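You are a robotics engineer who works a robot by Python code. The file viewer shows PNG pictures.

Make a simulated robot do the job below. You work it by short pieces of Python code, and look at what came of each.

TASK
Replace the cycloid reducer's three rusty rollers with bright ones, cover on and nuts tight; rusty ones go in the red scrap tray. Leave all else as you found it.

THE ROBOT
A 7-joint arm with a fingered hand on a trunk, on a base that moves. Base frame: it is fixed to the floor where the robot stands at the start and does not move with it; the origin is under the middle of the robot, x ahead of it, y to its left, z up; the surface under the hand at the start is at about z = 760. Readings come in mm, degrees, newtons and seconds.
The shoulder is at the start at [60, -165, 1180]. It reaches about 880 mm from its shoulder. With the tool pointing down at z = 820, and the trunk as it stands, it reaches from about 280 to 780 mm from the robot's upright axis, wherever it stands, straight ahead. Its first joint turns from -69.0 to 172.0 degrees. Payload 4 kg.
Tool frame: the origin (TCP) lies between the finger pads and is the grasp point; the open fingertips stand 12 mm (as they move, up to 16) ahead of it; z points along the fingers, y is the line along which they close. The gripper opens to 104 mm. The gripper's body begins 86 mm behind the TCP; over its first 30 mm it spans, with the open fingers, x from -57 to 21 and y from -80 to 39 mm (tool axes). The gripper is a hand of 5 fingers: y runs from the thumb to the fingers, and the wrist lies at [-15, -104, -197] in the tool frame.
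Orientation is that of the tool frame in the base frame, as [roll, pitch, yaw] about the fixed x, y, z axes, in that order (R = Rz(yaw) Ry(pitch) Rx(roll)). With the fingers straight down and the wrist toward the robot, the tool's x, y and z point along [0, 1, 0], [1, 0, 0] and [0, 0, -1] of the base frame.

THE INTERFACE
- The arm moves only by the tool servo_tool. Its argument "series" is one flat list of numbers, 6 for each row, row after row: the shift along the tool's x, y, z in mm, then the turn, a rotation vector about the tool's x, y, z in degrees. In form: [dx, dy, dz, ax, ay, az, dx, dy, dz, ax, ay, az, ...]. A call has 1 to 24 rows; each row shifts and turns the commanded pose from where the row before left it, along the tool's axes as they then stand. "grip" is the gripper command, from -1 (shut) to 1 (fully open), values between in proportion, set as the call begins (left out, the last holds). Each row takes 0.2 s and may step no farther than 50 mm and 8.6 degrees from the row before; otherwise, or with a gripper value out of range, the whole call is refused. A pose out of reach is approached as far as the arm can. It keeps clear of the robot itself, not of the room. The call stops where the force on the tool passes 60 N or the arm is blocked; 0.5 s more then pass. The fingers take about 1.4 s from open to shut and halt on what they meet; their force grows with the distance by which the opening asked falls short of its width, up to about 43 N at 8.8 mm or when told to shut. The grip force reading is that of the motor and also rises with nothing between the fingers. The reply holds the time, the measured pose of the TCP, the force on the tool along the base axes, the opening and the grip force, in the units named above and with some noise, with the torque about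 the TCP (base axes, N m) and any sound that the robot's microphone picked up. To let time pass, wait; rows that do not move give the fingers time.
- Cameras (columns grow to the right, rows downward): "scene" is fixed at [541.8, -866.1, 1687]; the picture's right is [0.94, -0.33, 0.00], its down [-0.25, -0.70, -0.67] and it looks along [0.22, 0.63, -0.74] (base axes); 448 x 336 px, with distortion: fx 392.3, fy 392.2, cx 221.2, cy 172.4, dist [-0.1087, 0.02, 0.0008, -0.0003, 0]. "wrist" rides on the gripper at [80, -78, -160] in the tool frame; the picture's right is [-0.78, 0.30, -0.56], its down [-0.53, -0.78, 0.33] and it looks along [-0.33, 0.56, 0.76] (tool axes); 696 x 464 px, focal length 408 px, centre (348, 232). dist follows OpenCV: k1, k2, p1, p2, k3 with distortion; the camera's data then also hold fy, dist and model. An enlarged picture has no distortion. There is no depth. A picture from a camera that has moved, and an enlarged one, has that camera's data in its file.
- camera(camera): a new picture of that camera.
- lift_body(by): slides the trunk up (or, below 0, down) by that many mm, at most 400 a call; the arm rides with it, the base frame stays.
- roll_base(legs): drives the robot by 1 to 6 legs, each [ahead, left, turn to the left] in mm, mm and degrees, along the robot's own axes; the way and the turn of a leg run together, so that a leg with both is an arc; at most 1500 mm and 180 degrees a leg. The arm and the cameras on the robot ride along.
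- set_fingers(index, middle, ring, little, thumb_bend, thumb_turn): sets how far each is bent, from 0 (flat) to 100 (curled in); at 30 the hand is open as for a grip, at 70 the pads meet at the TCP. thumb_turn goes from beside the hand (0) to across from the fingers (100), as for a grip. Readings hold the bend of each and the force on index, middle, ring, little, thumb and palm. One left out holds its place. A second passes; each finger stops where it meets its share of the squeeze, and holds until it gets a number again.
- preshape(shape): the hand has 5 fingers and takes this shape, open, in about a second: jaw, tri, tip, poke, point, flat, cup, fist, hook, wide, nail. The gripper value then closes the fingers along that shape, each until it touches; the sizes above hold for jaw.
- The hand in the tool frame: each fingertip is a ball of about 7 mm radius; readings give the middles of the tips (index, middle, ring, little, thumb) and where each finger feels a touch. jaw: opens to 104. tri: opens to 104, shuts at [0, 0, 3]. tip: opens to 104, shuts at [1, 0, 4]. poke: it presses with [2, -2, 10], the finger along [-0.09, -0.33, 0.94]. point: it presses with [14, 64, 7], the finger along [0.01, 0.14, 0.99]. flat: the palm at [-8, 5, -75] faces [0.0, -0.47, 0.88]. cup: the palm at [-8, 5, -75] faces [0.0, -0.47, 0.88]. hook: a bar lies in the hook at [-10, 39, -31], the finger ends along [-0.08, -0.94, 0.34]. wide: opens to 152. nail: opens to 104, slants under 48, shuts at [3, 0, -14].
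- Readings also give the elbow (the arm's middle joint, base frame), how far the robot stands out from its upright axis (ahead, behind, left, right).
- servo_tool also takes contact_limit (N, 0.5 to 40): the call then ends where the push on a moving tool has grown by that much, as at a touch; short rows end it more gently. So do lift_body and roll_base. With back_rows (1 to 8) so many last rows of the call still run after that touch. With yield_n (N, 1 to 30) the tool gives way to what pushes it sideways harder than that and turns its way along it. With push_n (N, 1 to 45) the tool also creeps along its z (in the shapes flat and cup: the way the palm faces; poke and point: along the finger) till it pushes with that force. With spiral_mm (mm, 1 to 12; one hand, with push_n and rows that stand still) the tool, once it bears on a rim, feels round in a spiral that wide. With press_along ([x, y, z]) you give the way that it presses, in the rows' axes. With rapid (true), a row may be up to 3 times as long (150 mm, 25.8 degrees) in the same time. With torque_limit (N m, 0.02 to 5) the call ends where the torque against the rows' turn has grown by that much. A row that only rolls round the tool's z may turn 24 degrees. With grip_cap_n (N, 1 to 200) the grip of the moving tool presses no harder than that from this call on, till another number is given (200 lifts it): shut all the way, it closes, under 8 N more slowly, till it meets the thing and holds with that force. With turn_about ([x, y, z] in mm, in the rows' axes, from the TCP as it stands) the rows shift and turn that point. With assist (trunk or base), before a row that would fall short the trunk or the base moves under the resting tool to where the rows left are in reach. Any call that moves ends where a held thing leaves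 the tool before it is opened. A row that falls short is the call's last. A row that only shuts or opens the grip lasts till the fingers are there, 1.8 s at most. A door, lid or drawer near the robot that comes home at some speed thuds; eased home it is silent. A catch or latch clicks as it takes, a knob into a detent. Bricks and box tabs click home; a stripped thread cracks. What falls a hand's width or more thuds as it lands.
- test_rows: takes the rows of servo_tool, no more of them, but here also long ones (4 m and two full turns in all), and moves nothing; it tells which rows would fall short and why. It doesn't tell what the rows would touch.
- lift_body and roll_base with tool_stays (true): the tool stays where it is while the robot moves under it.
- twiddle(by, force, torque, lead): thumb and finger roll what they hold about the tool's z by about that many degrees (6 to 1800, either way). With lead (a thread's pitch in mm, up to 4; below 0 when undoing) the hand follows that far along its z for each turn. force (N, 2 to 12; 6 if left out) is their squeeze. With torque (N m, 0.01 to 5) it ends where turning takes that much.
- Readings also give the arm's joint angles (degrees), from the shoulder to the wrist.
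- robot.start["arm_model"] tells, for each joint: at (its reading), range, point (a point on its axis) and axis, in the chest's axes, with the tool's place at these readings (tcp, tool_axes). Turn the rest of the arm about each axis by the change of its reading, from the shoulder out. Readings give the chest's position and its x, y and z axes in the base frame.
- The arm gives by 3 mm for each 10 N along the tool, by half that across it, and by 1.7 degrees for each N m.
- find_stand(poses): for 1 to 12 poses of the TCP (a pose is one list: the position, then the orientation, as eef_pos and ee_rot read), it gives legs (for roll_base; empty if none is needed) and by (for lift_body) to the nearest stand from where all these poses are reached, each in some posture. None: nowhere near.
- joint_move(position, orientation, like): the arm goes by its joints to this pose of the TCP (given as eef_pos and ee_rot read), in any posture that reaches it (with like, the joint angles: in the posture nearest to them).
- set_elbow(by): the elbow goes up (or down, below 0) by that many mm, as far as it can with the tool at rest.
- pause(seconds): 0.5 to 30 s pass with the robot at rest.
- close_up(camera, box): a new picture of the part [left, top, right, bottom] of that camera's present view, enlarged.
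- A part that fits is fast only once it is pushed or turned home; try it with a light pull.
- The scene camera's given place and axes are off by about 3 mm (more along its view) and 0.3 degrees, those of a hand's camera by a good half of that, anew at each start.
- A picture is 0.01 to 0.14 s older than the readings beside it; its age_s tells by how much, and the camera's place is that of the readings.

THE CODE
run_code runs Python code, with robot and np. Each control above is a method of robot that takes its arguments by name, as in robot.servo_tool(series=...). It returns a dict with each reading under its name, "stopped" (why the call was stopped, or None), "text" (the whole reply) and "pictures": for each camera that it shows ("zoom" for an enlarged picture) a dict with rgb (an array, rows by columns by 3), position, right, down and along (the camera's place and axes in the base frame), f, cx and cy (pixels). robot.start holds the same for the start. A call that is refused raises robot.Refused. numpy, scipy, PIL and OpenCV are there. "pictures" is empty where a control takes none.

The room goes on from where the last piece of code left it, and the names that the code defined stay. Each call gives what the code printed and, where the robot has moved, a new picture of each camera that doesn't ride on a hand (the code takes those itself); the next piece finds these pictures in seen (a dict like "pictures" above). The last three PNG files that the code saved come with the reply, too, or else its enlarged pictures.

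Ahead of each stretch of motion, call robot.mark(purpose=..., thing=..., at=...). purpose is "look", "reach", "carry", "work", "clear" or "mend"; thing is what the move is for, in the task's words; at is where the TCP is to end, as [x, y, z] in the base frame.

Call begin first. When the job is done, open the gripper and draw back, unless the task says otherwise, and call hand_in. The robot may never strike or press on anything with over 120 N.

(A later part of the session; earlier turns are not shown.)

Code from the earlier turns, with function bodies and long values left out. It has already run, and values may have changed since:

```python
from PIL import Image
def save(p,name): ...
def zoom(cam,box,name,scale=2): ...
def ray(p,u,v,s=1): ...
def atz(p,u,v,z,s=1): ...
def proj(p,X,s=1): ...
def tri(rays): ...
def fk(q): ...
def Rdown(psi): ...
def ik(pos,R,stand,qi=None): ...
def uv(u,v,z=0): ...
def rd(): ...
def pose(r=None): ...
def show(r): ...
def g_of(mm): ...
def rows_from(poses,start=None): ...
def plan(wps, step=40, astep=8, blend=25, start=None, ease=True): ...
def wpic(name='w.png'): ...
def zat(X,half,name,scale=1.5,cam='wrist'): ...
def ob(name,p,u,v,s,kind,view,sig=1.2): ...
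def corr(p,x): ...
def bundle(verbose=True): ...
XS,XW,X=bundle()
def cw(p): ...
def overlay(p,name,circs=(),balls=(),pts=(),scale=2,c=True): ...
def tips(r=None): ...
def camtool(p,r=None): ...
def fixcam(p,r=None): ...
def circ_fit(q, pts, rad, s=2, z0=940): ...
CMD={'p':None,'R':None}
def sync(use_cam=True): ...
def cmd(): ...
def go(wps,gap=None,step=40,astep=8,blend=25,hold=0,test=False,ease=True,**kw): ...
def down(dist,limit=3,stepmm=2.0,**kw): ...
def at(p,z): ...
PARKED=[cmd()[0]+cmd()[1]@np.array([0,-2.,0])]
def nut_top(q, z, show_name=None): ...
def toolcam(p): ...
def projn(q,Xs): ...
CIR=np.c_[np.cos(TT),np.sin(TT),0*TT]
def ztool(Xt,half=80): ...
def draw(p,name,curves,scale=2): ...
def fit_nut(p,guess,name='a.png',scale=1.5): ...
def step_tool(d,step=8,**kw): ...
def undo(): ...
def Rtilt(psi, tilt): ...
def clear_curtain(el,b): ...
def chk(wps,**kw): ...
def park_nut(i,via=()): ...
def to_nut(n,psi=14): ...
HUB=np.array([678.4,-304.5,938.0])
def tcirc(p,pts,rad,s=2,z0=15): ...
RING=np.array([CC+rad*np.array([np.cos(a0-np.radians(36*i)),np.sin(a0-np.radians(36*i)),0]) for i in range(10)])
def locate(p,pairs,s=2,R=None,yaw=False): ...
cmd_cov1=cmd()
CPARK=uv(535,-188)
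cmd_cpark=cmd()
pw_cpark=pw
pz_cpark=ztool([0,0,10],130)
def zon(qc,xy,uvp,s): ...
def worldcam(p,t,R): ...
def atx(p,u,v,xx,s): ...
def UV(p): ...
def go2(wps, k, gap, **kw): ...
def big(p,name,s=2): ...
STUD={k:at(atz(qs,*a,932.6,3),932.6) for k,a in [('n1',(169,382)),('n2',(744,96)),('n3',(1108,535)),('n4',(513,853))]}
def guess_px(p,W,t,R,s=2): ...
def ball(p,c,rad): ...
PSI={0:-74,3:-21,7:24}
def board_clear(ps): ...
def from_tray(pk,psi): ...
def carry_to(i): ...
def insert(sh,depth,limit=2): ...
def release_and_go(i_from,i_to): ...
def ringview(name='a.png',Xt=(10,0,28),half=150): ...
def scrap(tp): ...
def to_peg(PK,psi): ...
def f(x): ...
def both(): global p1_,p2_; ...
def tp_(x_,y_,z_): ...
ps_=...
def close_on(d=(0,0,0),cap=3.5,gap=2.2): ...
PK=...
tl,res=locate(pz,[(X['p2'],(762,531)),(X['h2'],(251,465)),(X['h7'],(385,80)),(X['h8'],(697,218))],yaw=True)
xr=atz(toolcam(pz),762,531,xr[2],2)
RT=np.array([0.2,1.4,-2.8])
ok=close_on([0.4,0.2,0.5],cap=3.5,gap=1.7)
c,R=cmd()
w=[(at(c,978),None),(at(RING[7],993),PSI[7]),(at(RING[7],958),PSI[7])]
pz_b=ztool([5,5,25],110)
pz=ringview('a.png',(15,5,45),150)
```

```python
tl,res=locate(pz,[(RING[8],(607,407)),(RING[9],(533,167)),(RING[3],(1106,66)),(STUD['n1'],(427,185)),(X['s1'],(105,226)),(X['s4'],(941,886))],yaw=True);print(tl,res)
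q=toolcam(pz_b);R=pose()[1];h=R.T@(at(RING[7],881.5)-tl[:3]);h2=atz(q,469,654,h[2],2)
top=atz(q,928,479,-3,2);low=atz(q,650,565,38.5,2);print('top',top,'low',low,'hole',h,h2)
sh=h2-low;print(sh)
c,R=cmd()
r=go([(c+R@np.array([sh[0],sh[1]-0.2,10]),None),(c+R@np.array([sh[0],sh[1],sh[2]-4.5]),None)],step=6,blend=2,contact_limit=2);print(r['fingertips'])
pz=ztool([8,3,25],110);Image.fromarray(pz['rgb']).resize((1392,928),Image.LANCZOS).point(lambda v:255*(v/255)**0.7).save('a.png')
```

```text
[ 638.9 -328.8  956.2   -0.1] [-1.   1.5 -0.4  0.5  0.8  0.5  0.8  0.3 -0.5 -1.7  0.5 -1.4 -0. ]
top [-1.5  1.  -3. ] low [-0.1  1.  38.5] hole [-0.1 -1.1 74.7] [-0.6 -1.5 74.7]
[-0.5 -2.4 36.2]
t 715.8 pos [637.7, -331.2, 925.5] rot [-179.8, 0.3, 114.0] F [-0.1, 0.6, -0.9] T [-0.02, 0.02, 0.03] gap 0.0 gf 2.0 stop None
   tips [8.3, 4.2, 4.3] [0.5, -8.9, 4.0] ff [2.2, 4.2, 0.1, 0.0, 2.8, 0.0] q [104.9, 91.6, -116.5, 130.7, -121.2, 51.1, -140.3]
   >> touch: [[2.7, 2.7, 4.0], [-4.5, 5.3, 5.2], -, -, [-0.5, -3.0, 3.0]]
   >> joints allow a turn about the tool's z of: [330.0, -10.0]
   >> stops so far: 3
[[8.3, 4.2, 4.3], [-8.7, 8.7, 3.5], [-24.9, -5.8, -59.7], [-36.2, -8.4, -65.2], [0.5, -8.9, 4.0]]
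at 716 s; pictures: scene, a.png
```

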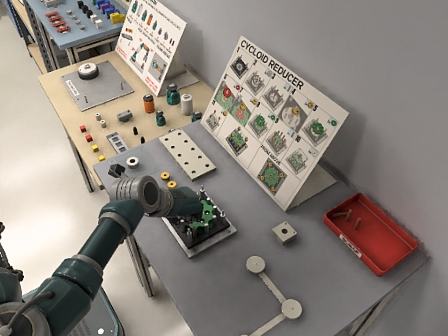

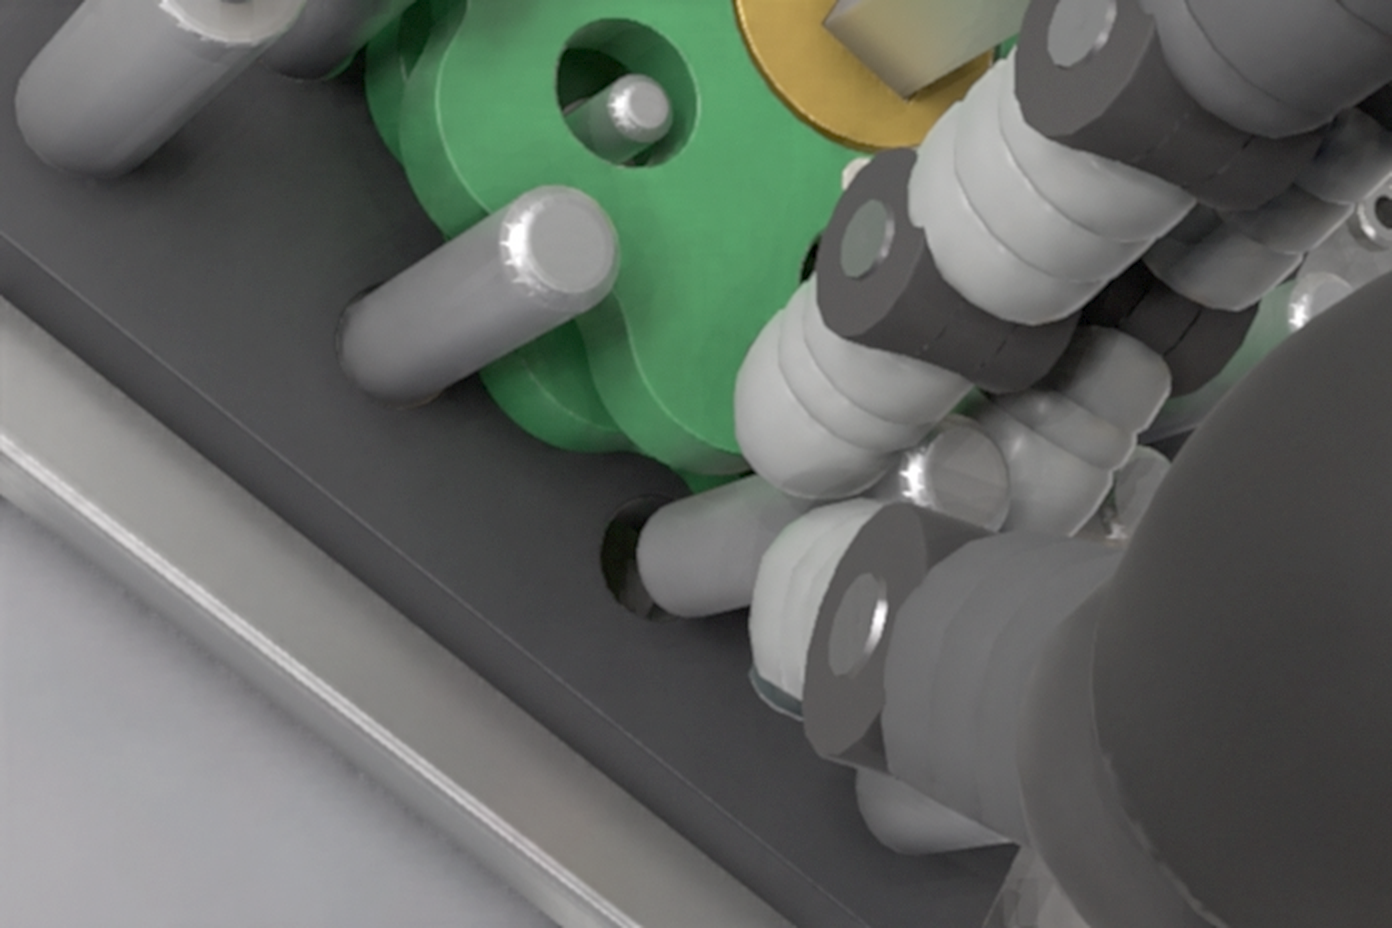

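```python
print(atz(toolcam(pz),658,557,43,2), atz(toolcam(pz),687,560,38.5,2))
print(CMD)
```

```text
[ 0.8  1.6 43. ] [-0.1  0.9 38.5]
{'p': array([ 635.8, -331.3,  926.3]), 'R': array([[-0.4,  0.9,  0. ],
       [ 0.9,  0.4,  0. ],
       [-0. ,  0. , -1. ]])}
at 716 s; pictures: none, as the robot has not moved
```

```python
c,R=cmd()
robot.mark(purpose="carry",thing="third bright roller",at=[float(c[0]),float(c[1]),float(c[2]-14)])
r=insert([1.0,0.5],13.5)
pz=ztool([8,3,25],110); big(pz,'z1.png')
```

```text
t 718.1 pos [636.0, -329.9, 913.4] rot [-179.8, 0.4, 113.9] F [0.6, -0.3, -0.5] T [0.01, 0.03, 0.0] gap 0.0 gf 1.7 stop None
   tips [8.3, 4.2, 4.3] [0.5, -8.9, 4.0] ff [2.1, 4.2, 0.0, 0.0, 2.8, 0.0] q [103.1, 90.8, -117.6, 130.1, -124.1, 49.1, -138.3]
   >> touch: [[3.7, 2.7, 4.2], [-4.5, 5.0, 5.2], -, -, [-1.3, -2.5, 2.8]]
   >> joints allow a turn about the tool's z of: [330.0, -10.0]
   >> stops so far: 3
at 718 s; pictures: scene, z1.png
```

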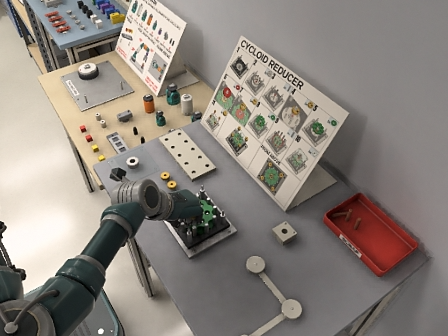

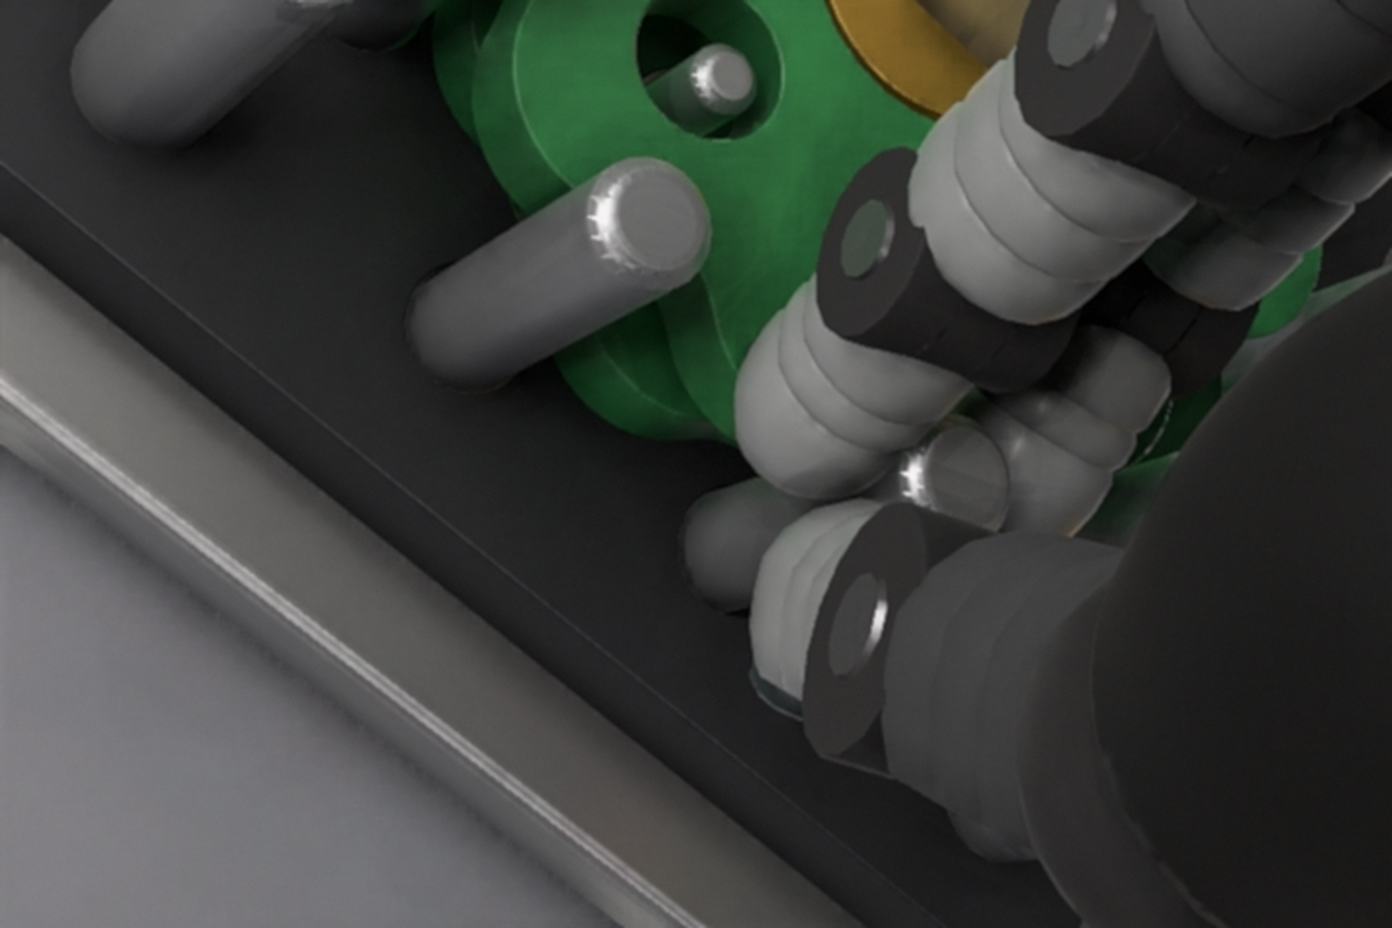

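```python
c,R=cmd()
robot.mark(purpose="clear",thing="third bright roller",at=[float(c[0]),float(c[1]),958.0])
r=show(robot.servo_tool(series=[0,0,-0.5,0,0,0]+[0.]*6, grip=g_of(20)))
CMD['p'][2]+=0.5
pz=ztool([8,3,25],110); big(pz,'z1.png')
```

```text
t 719.7 pos [636.1, -330.3, 913.5] rot [-179.8, 0.3, 113.9] F [0.0, -0.3, 0.3] T [0.01, -0.04, 0.02] gap 18.5 gf 0.0 stop None
   tips [8.2, 17.2, 4.3] [0.0, -17.7, 3.4] ff [0.0, 0.0, 0.0, 0.0, 0.0, 0.1] q [103.1, 90.8, -117.5, 130.2, -123.9, 49.2, -138.5]
   >> joints allow a turn about the tool's z of: [330.0, -10.0]
   >> stops so far: 3
at 720 s; pictures: scene, z1.png
```

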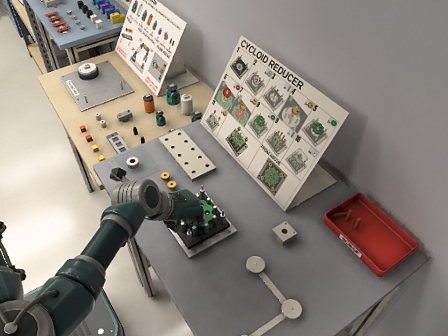

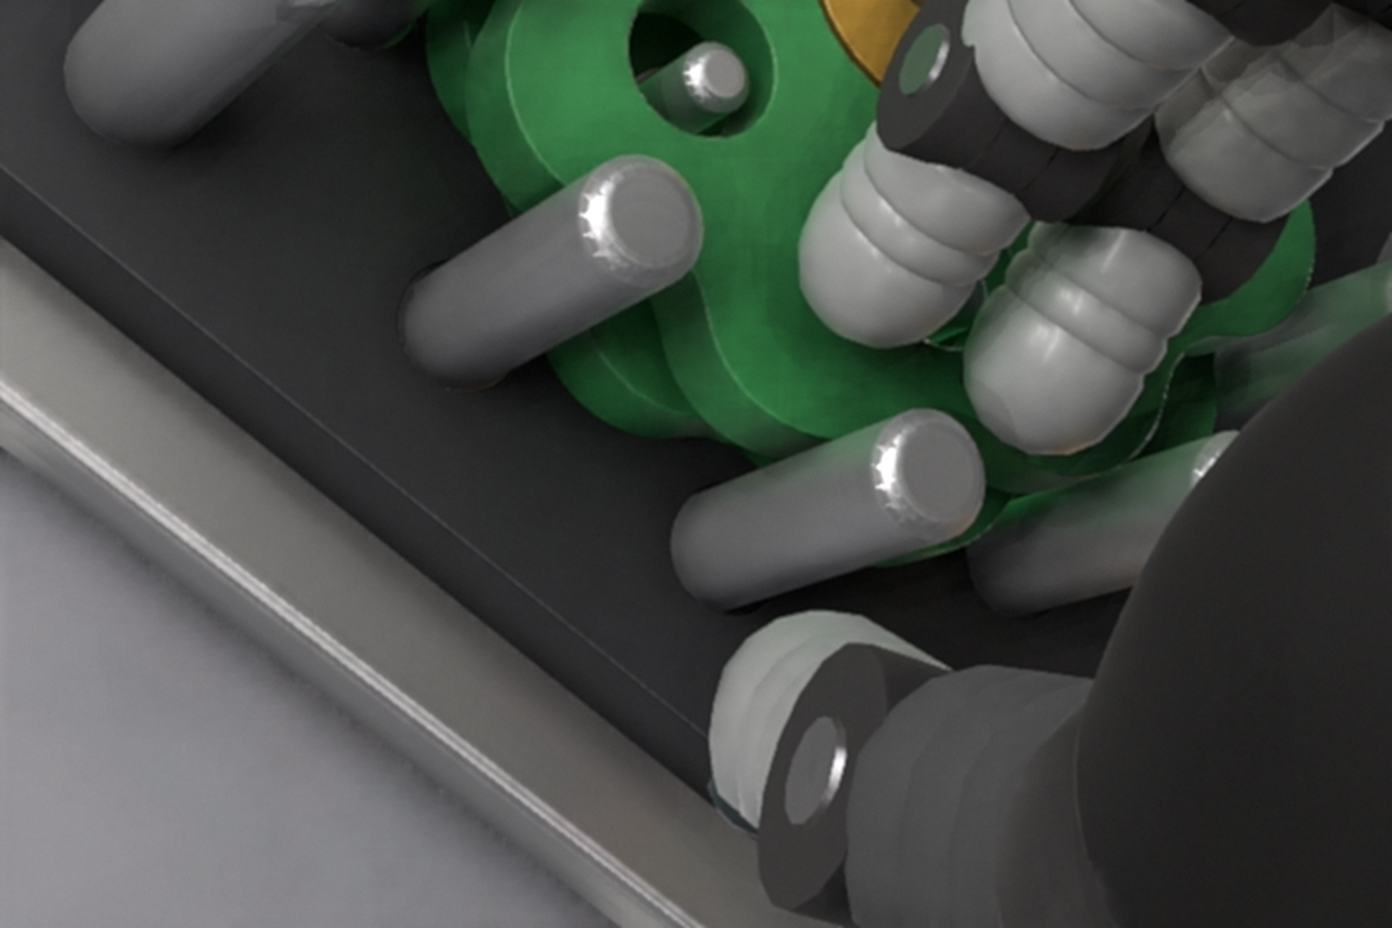

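```python
c,R=cmd()
r=go([(np.array([c[0],c[1],965.0]),None)],step=12)
pw=robot.camera(camera='wrist')['pictures']['wrist']; big(pw,'w.png')
```

```text
t 721.2 pos [636.4, -329.3, 966.3] rot [-179.9, 0.3, 113.9] F [0.2, 1.2, -0.2] T [0.0, 0.01, 0.0] gap 18.5 gf 0.2 stop None
   tips [8.2, 17.2, 4.3] [0.0, -17.7, 3.4] ff [0.0, 0.0, 0.1, 0.1, 0.0, 0.0] q [106.9, 92.1, -110.3, 131.6, -114.2, 57.0, -143.3]
   >> joints allow a turn about the tool's z of: [330.0, -10.0]
   >> stops so far: 3
at 721 s; pictures: scene, w.png
```

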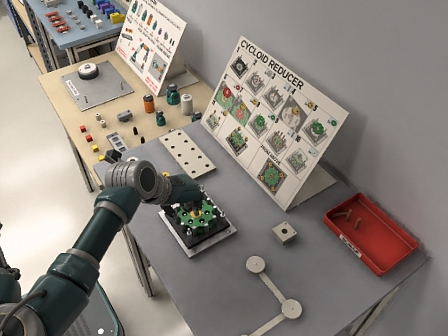

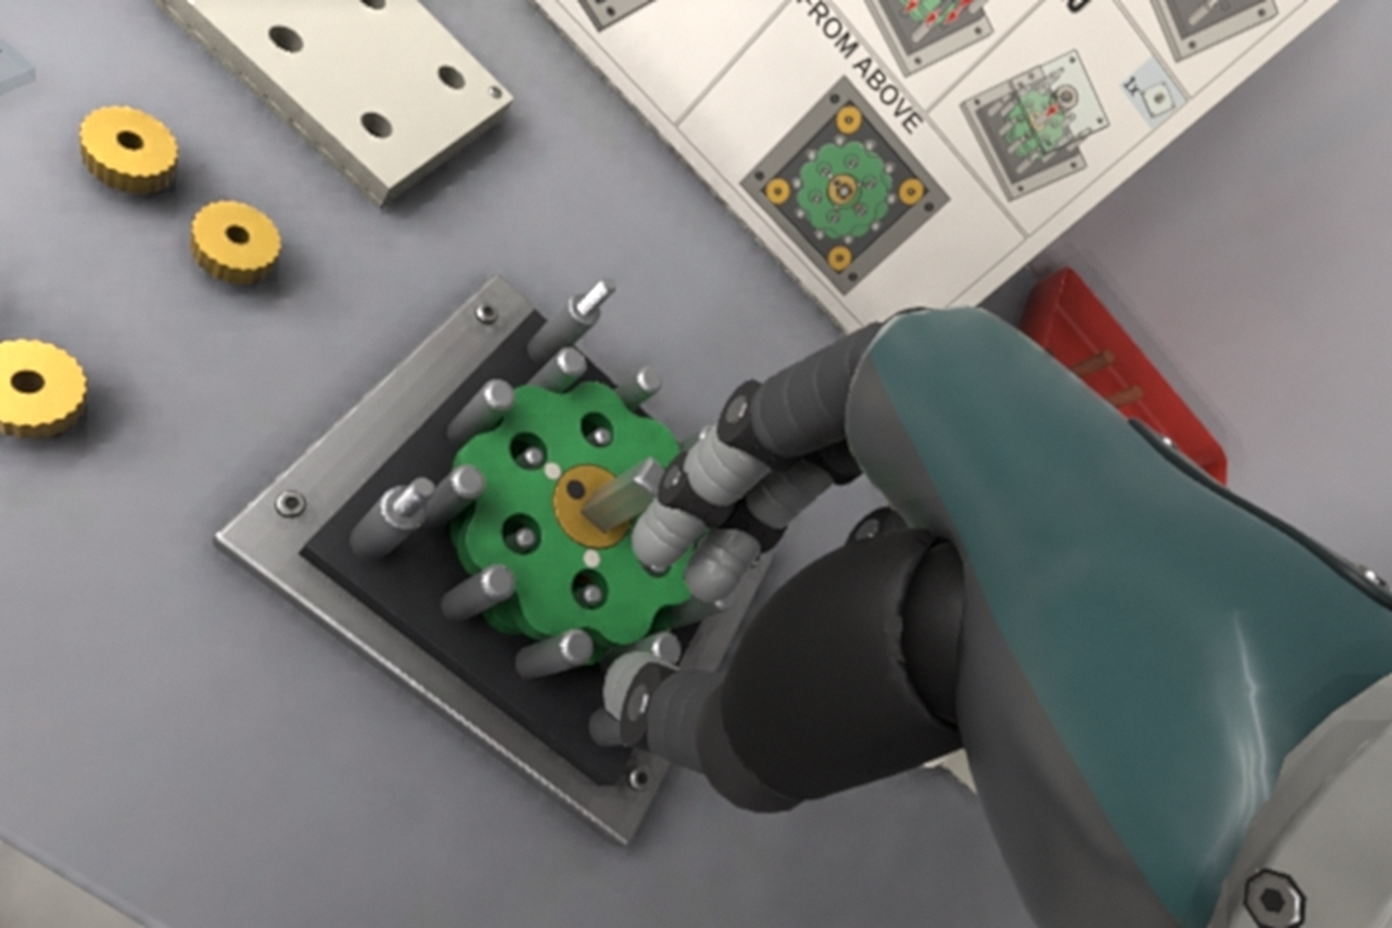

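```python
p=ringview('a.png',(10,10,60),150)
zoom('scene',[195,30,355,215],'b.png',3)
zoom('scene',[160,180,236,237],'c.png',2)
```

```text
{('r', 3): (1075, 72), ('r', 4): (1139, 255), ('r', 5): (1107, 438), ('r', 6): (972, 559), ('r', 7): (769, 556), ('r', 8): (585, 405), ('r', 9): (515, 172), 'n1': (414, 191), 'n3': (1302, 166), 'n4': (1035, 703)}
at 721 s; pictures: a.png, b.png, c.png
```

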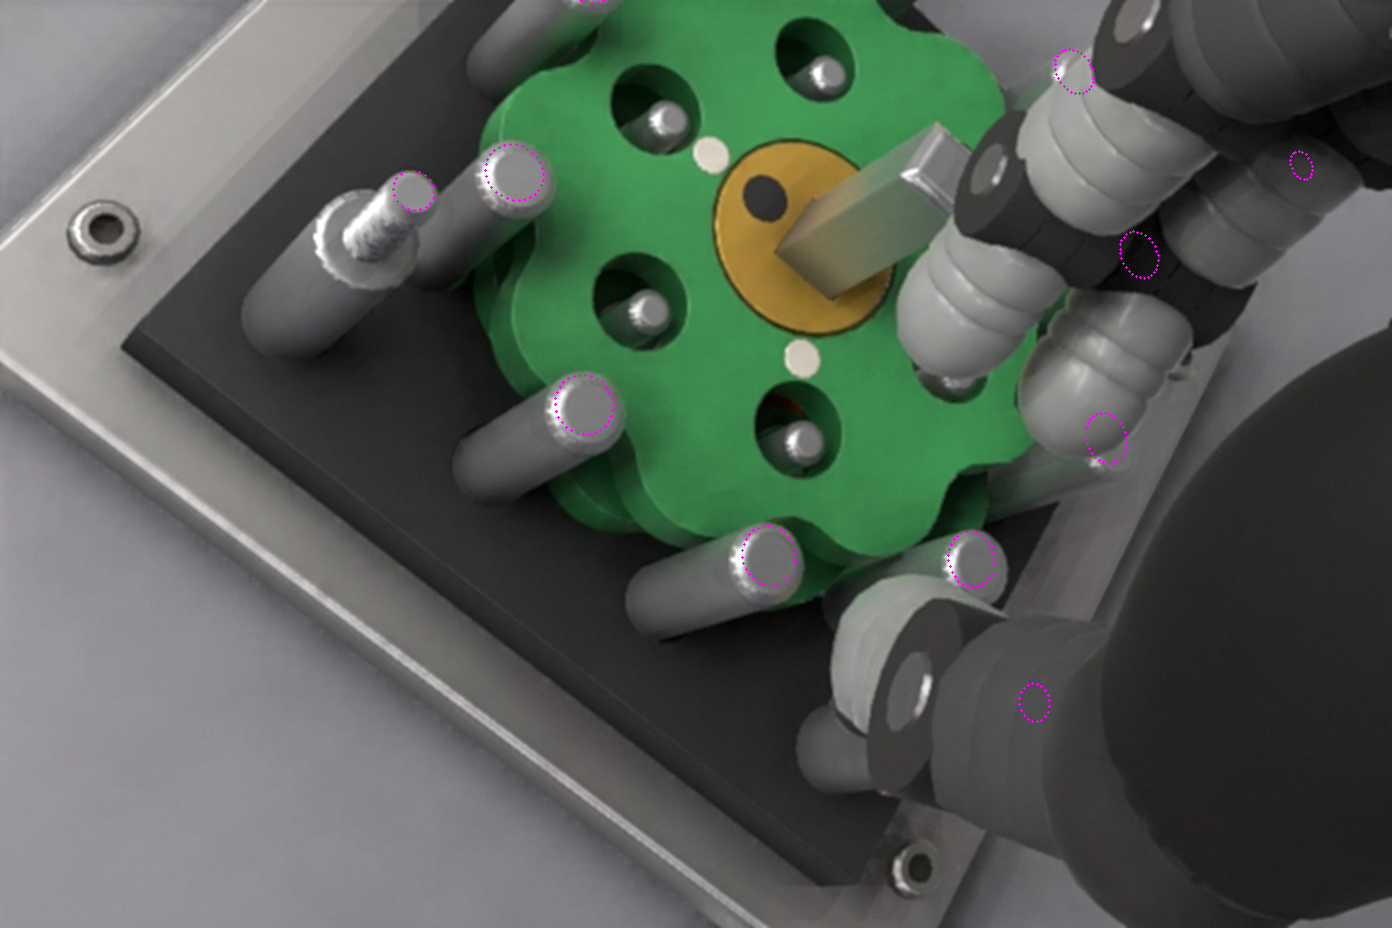

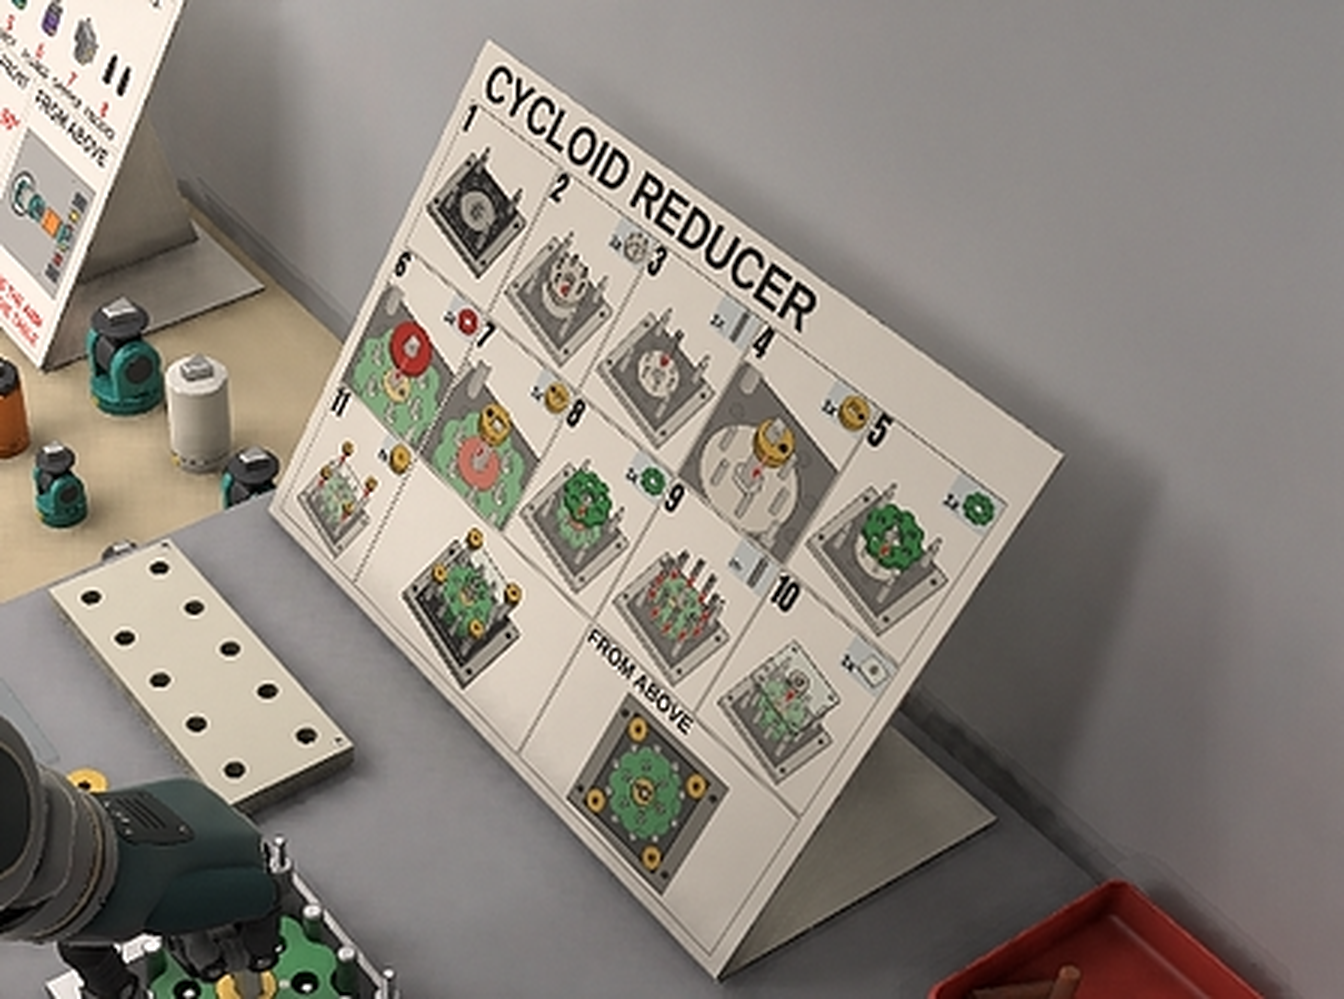

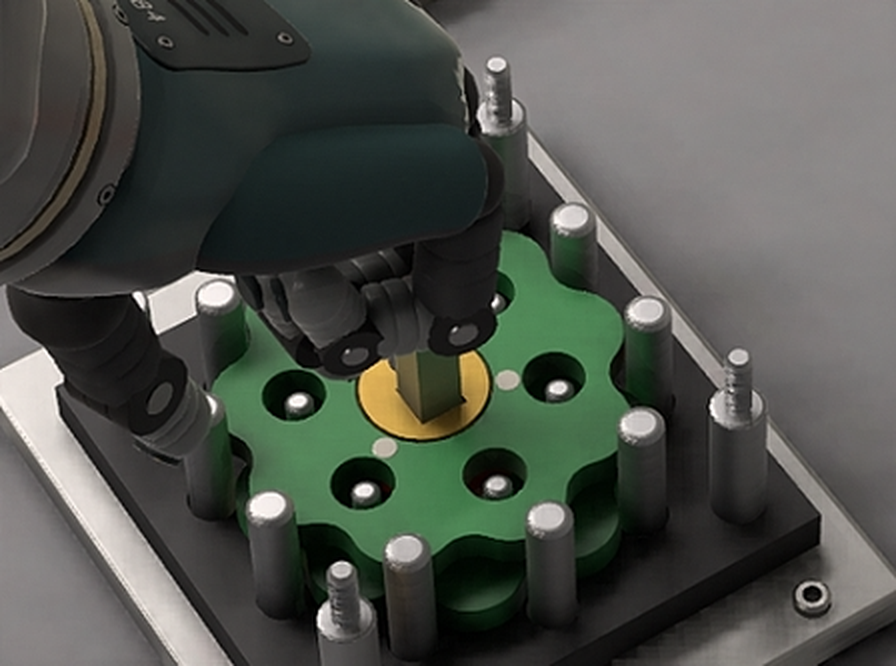

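```python
print(cmd_cpark, cmd_cov1, CPARK, HUB)
cp=np.array(cmd_cpark[0] if isinstance(cmd_cpark,tuple) else cmd_cpark)
w=[(at(cp,965),14),(at(cp,908),14)]
if chk(w,step=38,blend=25):
    robot.mark(purpose='reach',thing='cover',at=[float(a) for a in cp])
    show(robot.preshape(shape='tip'))
    r=go(w,gap=52,step=38,blend=25)
pz=ztool([0,0,25],110); big(pz,'z1.png')
big(pz_cpark,'z2.png')
zoom('scene',[160,180,236,237],'c.png',2)
```

```text
(array([564.6, -53. , 880.6]), array([[-0.2,  1. ,  0. ],
       [ 1. ,  0.2,  0. ],
       [-0. ,  0. , -1. ]])) (array([ 677.2, -305.4,  935.2]), array([[-0.2,  1. ,  0. ],
       [ 1. ,  0.2,  0. ],
       [-0. ,  0. , -1. ]])) [564.6 -53.    0. ] [ 678.4 -304.5  938. ]
t 722.1 pos [636.3, -329.4, 965.9] rot [-179.8, 0.3, 113.9] F [-0.3, -0.3, 0.1] T [0.01, 0.02, 0.0] gap 92.1 gf 0.1 stop None
   tips [0.8, 58.8, 1.7] [0.7, -59.3, 2.1] ff [0.1, 0.0, 0.0, 0.1, 0.0, 0.0] q [106.9, 92.0, -110.3, 131.6, -114.2, 57.0, -143.3]
   >> stops so far: 3
t 725.0 pos [564.8, -52.6, 907.5] rot [-179.8, 0.2, 104.0] F [-0.1, 0.2, 0.4] T [-0.02, 0.0, -0.02] gap 52.9 gf 0.0 stop None
   tips [-0.2, 32.1, 4.3] [0.4, -34.2, 2.7] ff [0.0, 0.0, 0.1, 0.0, 0.0, 0.1] q [92.7, 30.5, -109.1, 130.9, -136.3, 85.3, -72.0]
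   >> joints allow a turn about the tool's z of: [280.0, -70.0]
   >> stops so far: 3
at 725 s; pictures: scene, z1.png, z2.png, c.png
```

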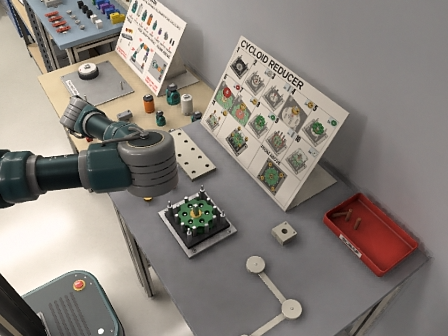

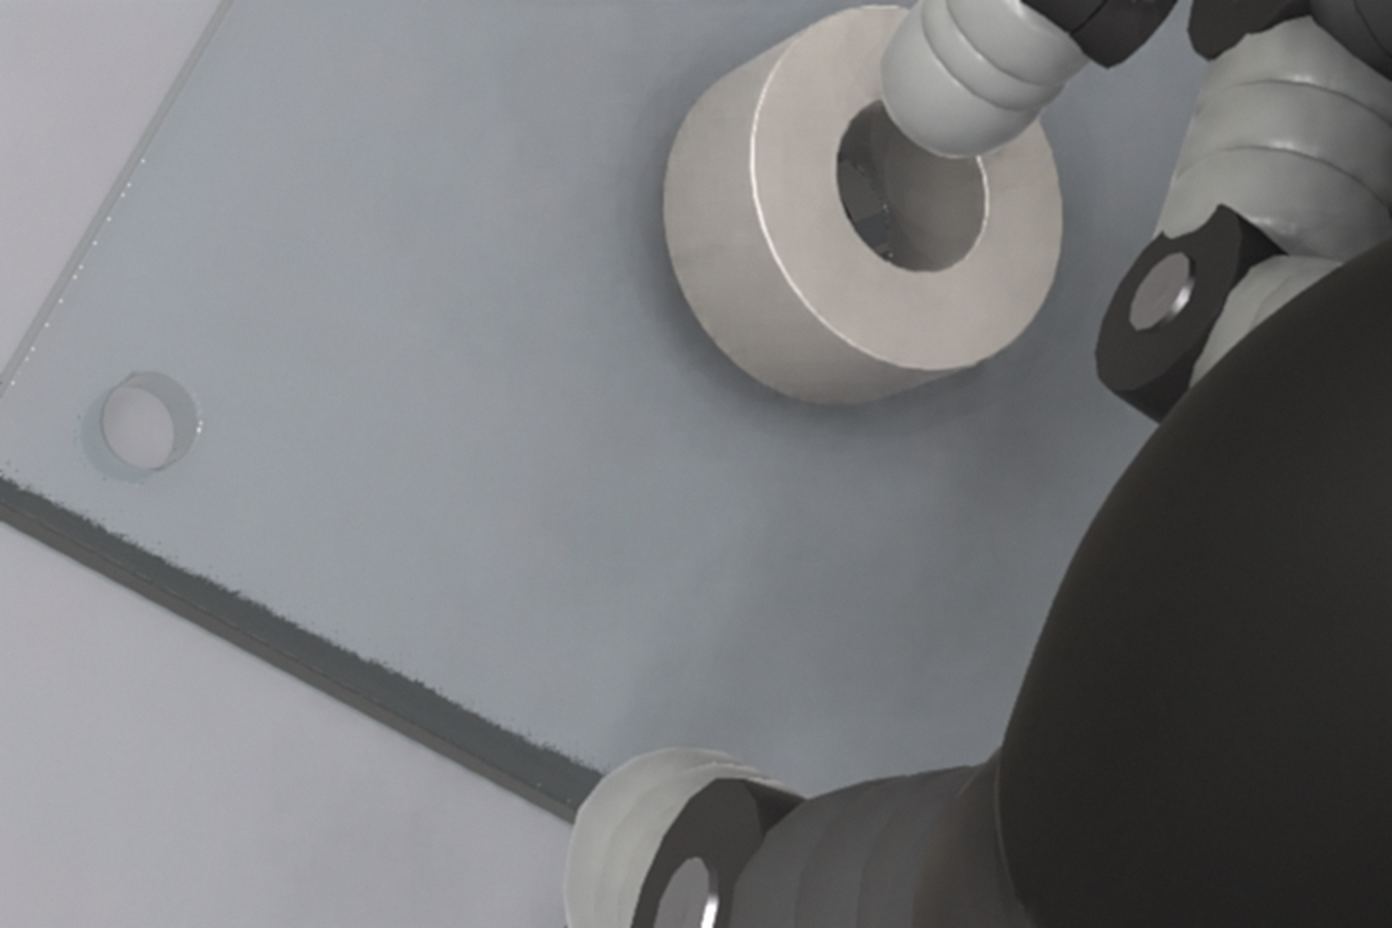

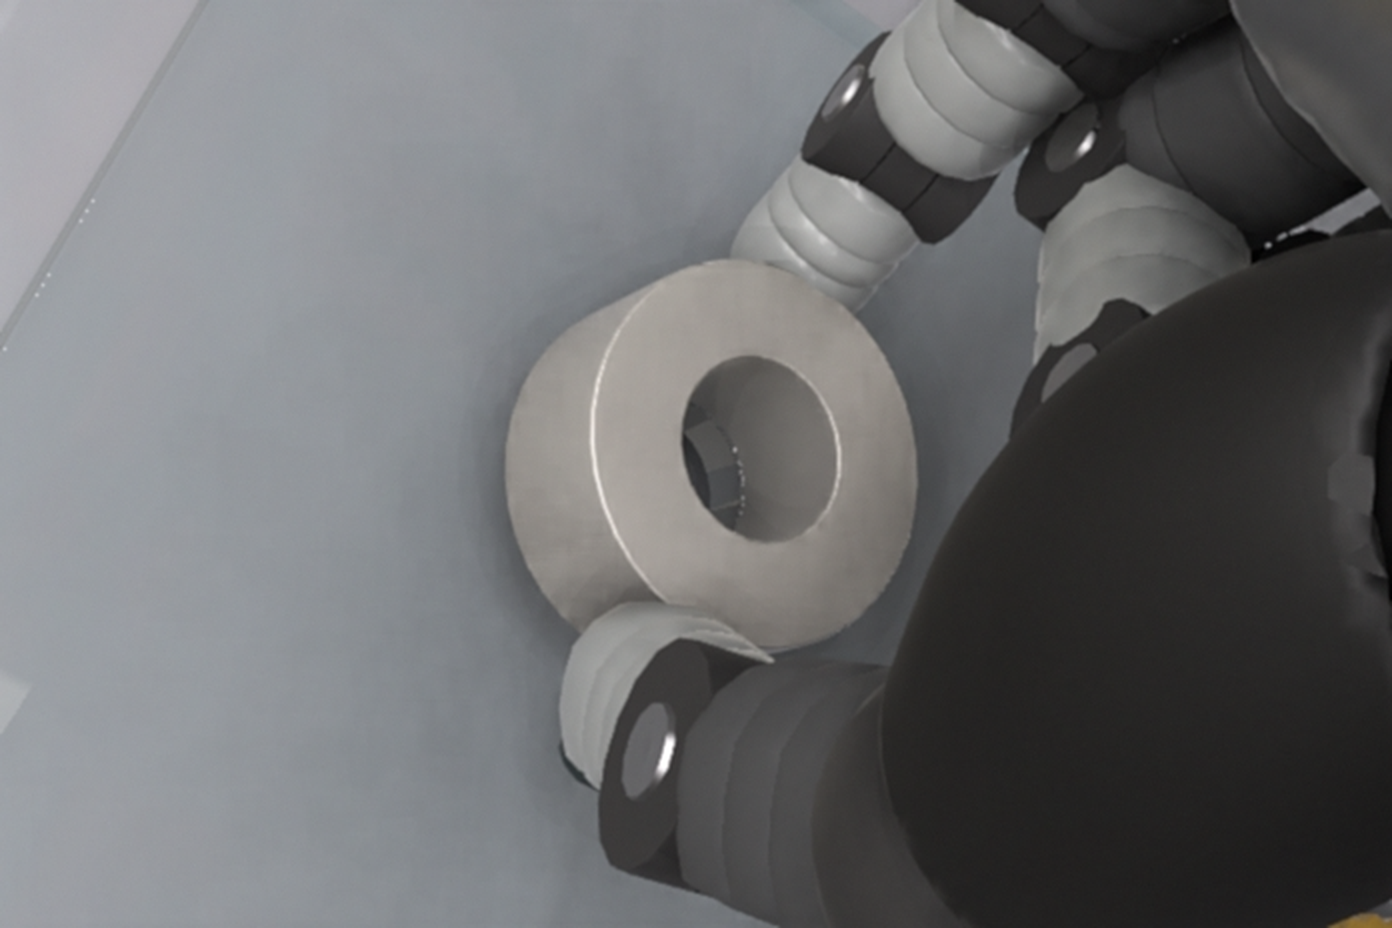

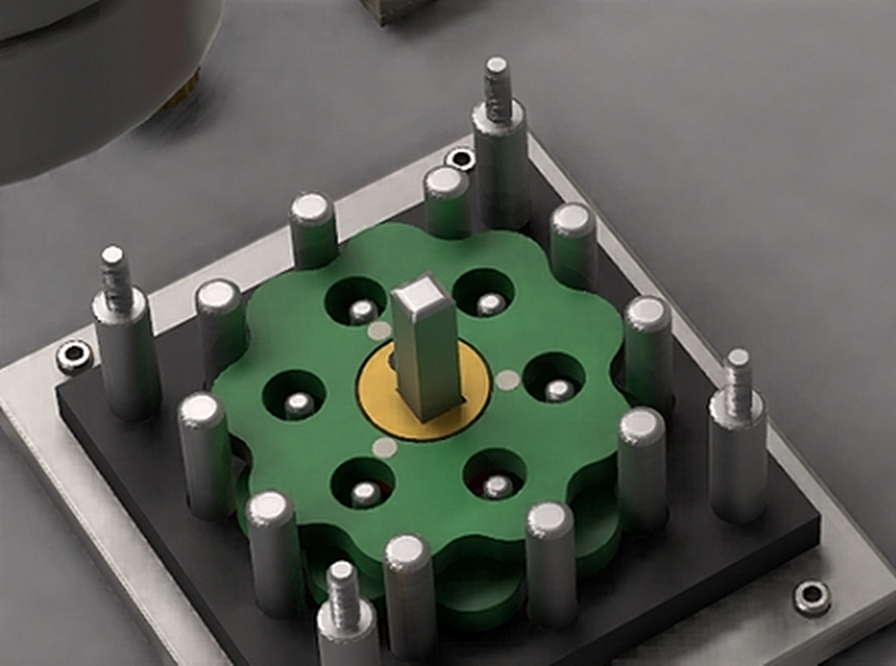

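```python
pts=[(752,170),(775,62),(870,5),(1045,130),(1062,215),(1030,318),(925,368),(820,318),(770,240)]
print(tcirc(pz,pts,16.75,2,25))
pts2=[(592,430),(620,325),(730,260),(860,320),(917,470),(880,590),(790,648),(660,598),(615,535)]
print(tcirc(pz_cpark,pts2,16.75,2,0))
print(pz['cx'],pz['cy'],pz['f'],pz_cpark['cx'],pz_cpark['cy'],pz_cpark['f'])
print(projn(toolcam(pz),[[0,0,25]])*2)
pw=robot.camera(camera='wrist')['pictures']['wrist']; big(pw,'w.png')
print(robot.pause.__doc__ if 0 else '', rd()['eef_pos'], rd()['ee_rot'])
```

```text
(array([-8.6, 32.6, 22.8]), np.float64(0.13))
(array([ 0.8, -1.7, -3.1]), np.float64(0.18))
467.9 -28.4 1288.0 409.6 24.5 1092.4
[[696.1 464.7]]
 [564.8, -52.6, 907.5] [-179.8, 0.2, 104.0]
at 725 s; pictures: w.png
```

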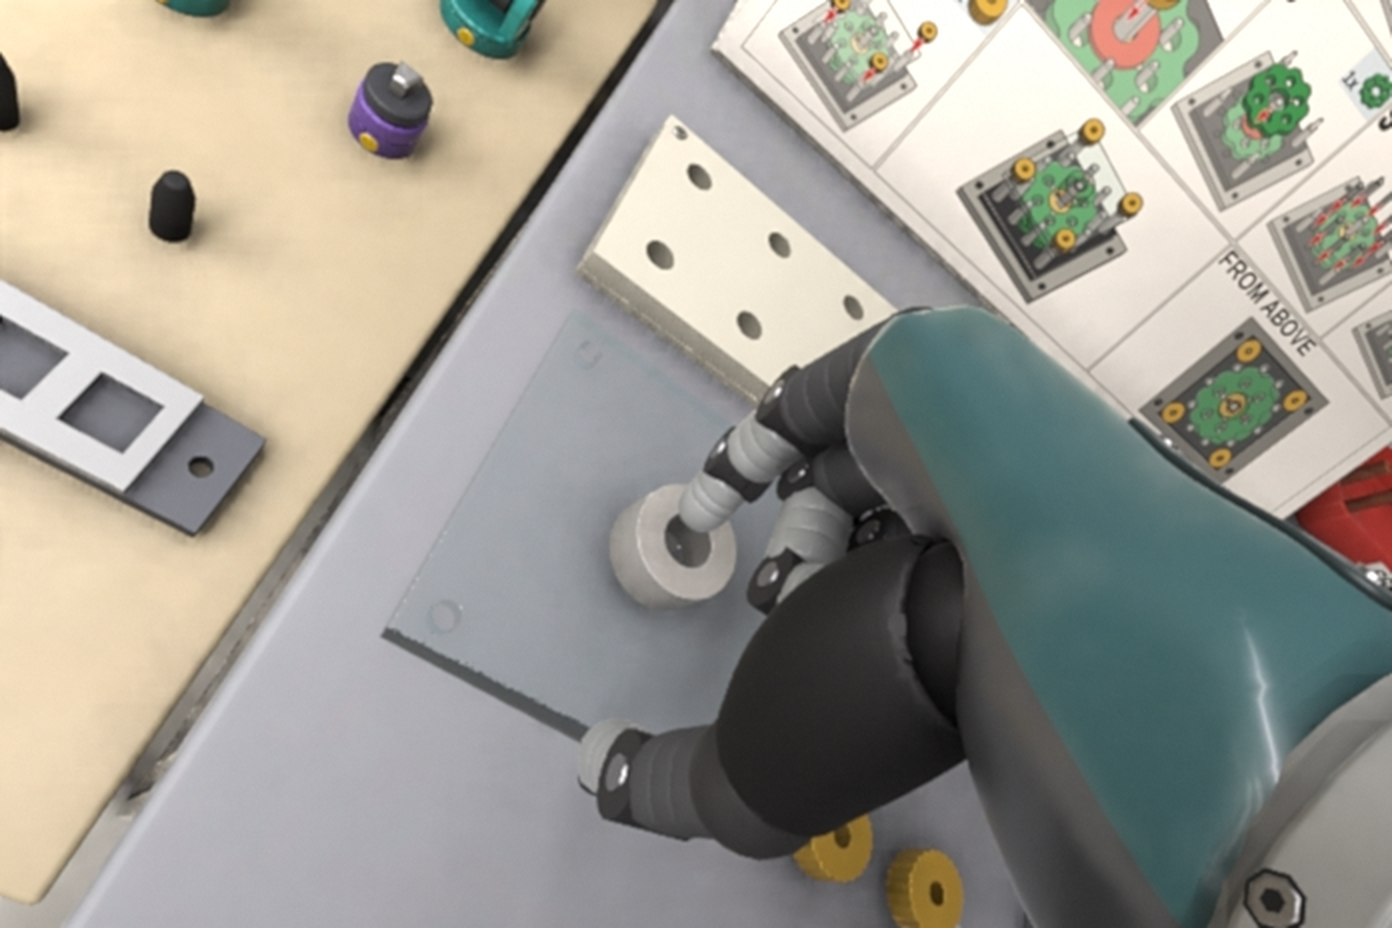

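```python
t,R=pose()
draw(pw,'a.png',[(np.array([a[0],a[1],873.5])+12*CIR[::3]-t)@R for a in PARKED]+[(np.array([565.6,-54,883.5])+16.75*CIR[::3]-t)@R])
q=toolcam(pw)
for nm,(u,v) in dict(c1=(385,630),c2=(575,312),h1=(447,615),h2=(589,352)).items():
    x=atz(q,u,v,t[2]-867,2); wv=t+R@x; print(nm,x,wv,UV(wv))
print('hub',UV(t+R@np.array([-8.6,32.6,22.8])))
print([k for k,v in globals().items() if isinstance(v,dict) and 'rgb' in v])
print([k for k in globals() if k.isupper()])
```

```text
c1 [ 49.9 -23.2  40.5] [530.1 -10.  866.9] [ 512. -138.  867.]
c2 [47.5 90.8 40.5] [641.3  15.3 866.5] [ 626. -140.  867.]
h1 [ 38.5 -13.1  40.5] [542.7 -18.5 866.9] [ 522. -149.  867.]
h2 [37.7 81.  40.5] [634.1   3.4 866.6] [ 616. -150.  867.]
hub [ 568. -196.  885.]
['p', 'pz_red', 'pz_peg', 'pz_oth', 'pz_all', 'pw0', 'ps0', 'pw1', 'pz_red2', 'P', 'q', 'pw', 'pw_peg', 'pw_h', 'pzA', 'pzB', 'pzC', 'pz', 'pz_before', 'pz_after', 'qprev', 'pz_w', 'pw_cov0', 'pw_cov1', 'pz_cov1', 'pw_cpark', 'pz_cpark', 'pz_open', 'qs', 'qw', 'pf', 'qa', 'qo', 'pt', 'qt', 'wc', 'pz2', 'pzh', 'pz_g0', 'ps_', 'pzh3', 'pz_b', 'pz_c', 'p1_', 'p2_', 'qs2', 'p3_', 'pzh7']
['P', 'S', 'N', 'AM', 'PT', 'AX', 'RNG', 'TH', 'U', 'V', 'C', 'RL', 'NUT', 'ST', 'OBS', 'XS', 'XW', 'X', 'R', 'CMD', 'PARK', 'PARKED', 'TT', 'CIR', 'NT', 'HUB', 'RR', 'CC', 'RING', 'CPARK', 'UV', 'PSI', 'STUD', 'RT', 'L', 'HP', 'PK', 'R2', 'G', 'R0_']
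at 725 s; pictures: a.png
```

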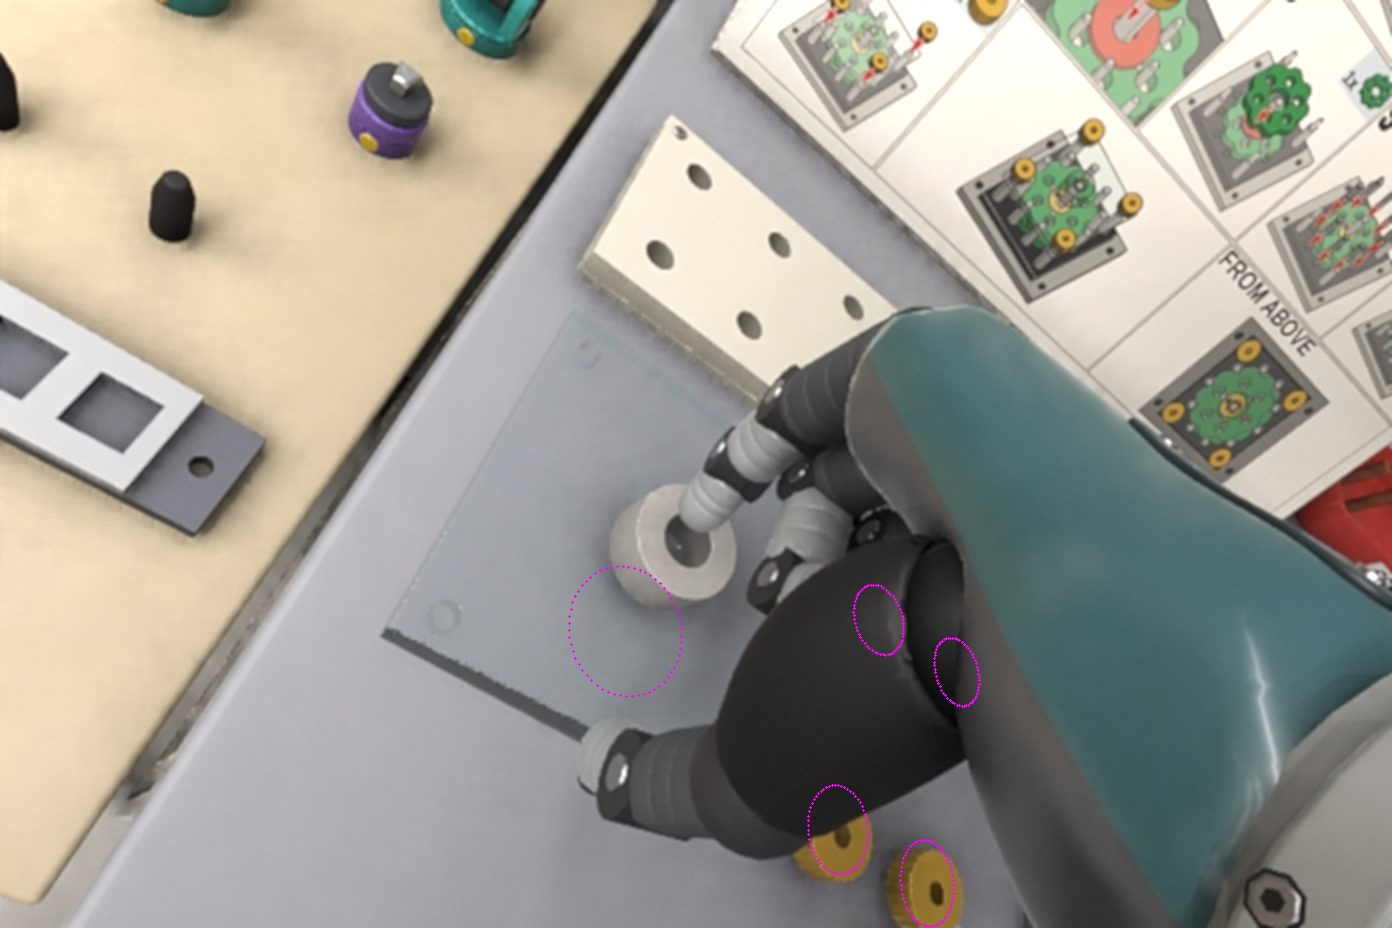

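```python
t0=np.array([636.4,-329.3,966.3]);R0=Rdown(24)
x=atz(q,35,68,t0[2]-867,2);print('corner seen at 721 s',UV(t0+R0@x))
big(pw_cpark,'a.png',1.3)
big(ps_,'b.png',1.5)
zoom('scene',[100,120,230,220],'c.png',2)
```

```text
corner seen at 721 s [ 592. -246.  867.]
at 725 s; pictures: a.png, b.png, c.png
```

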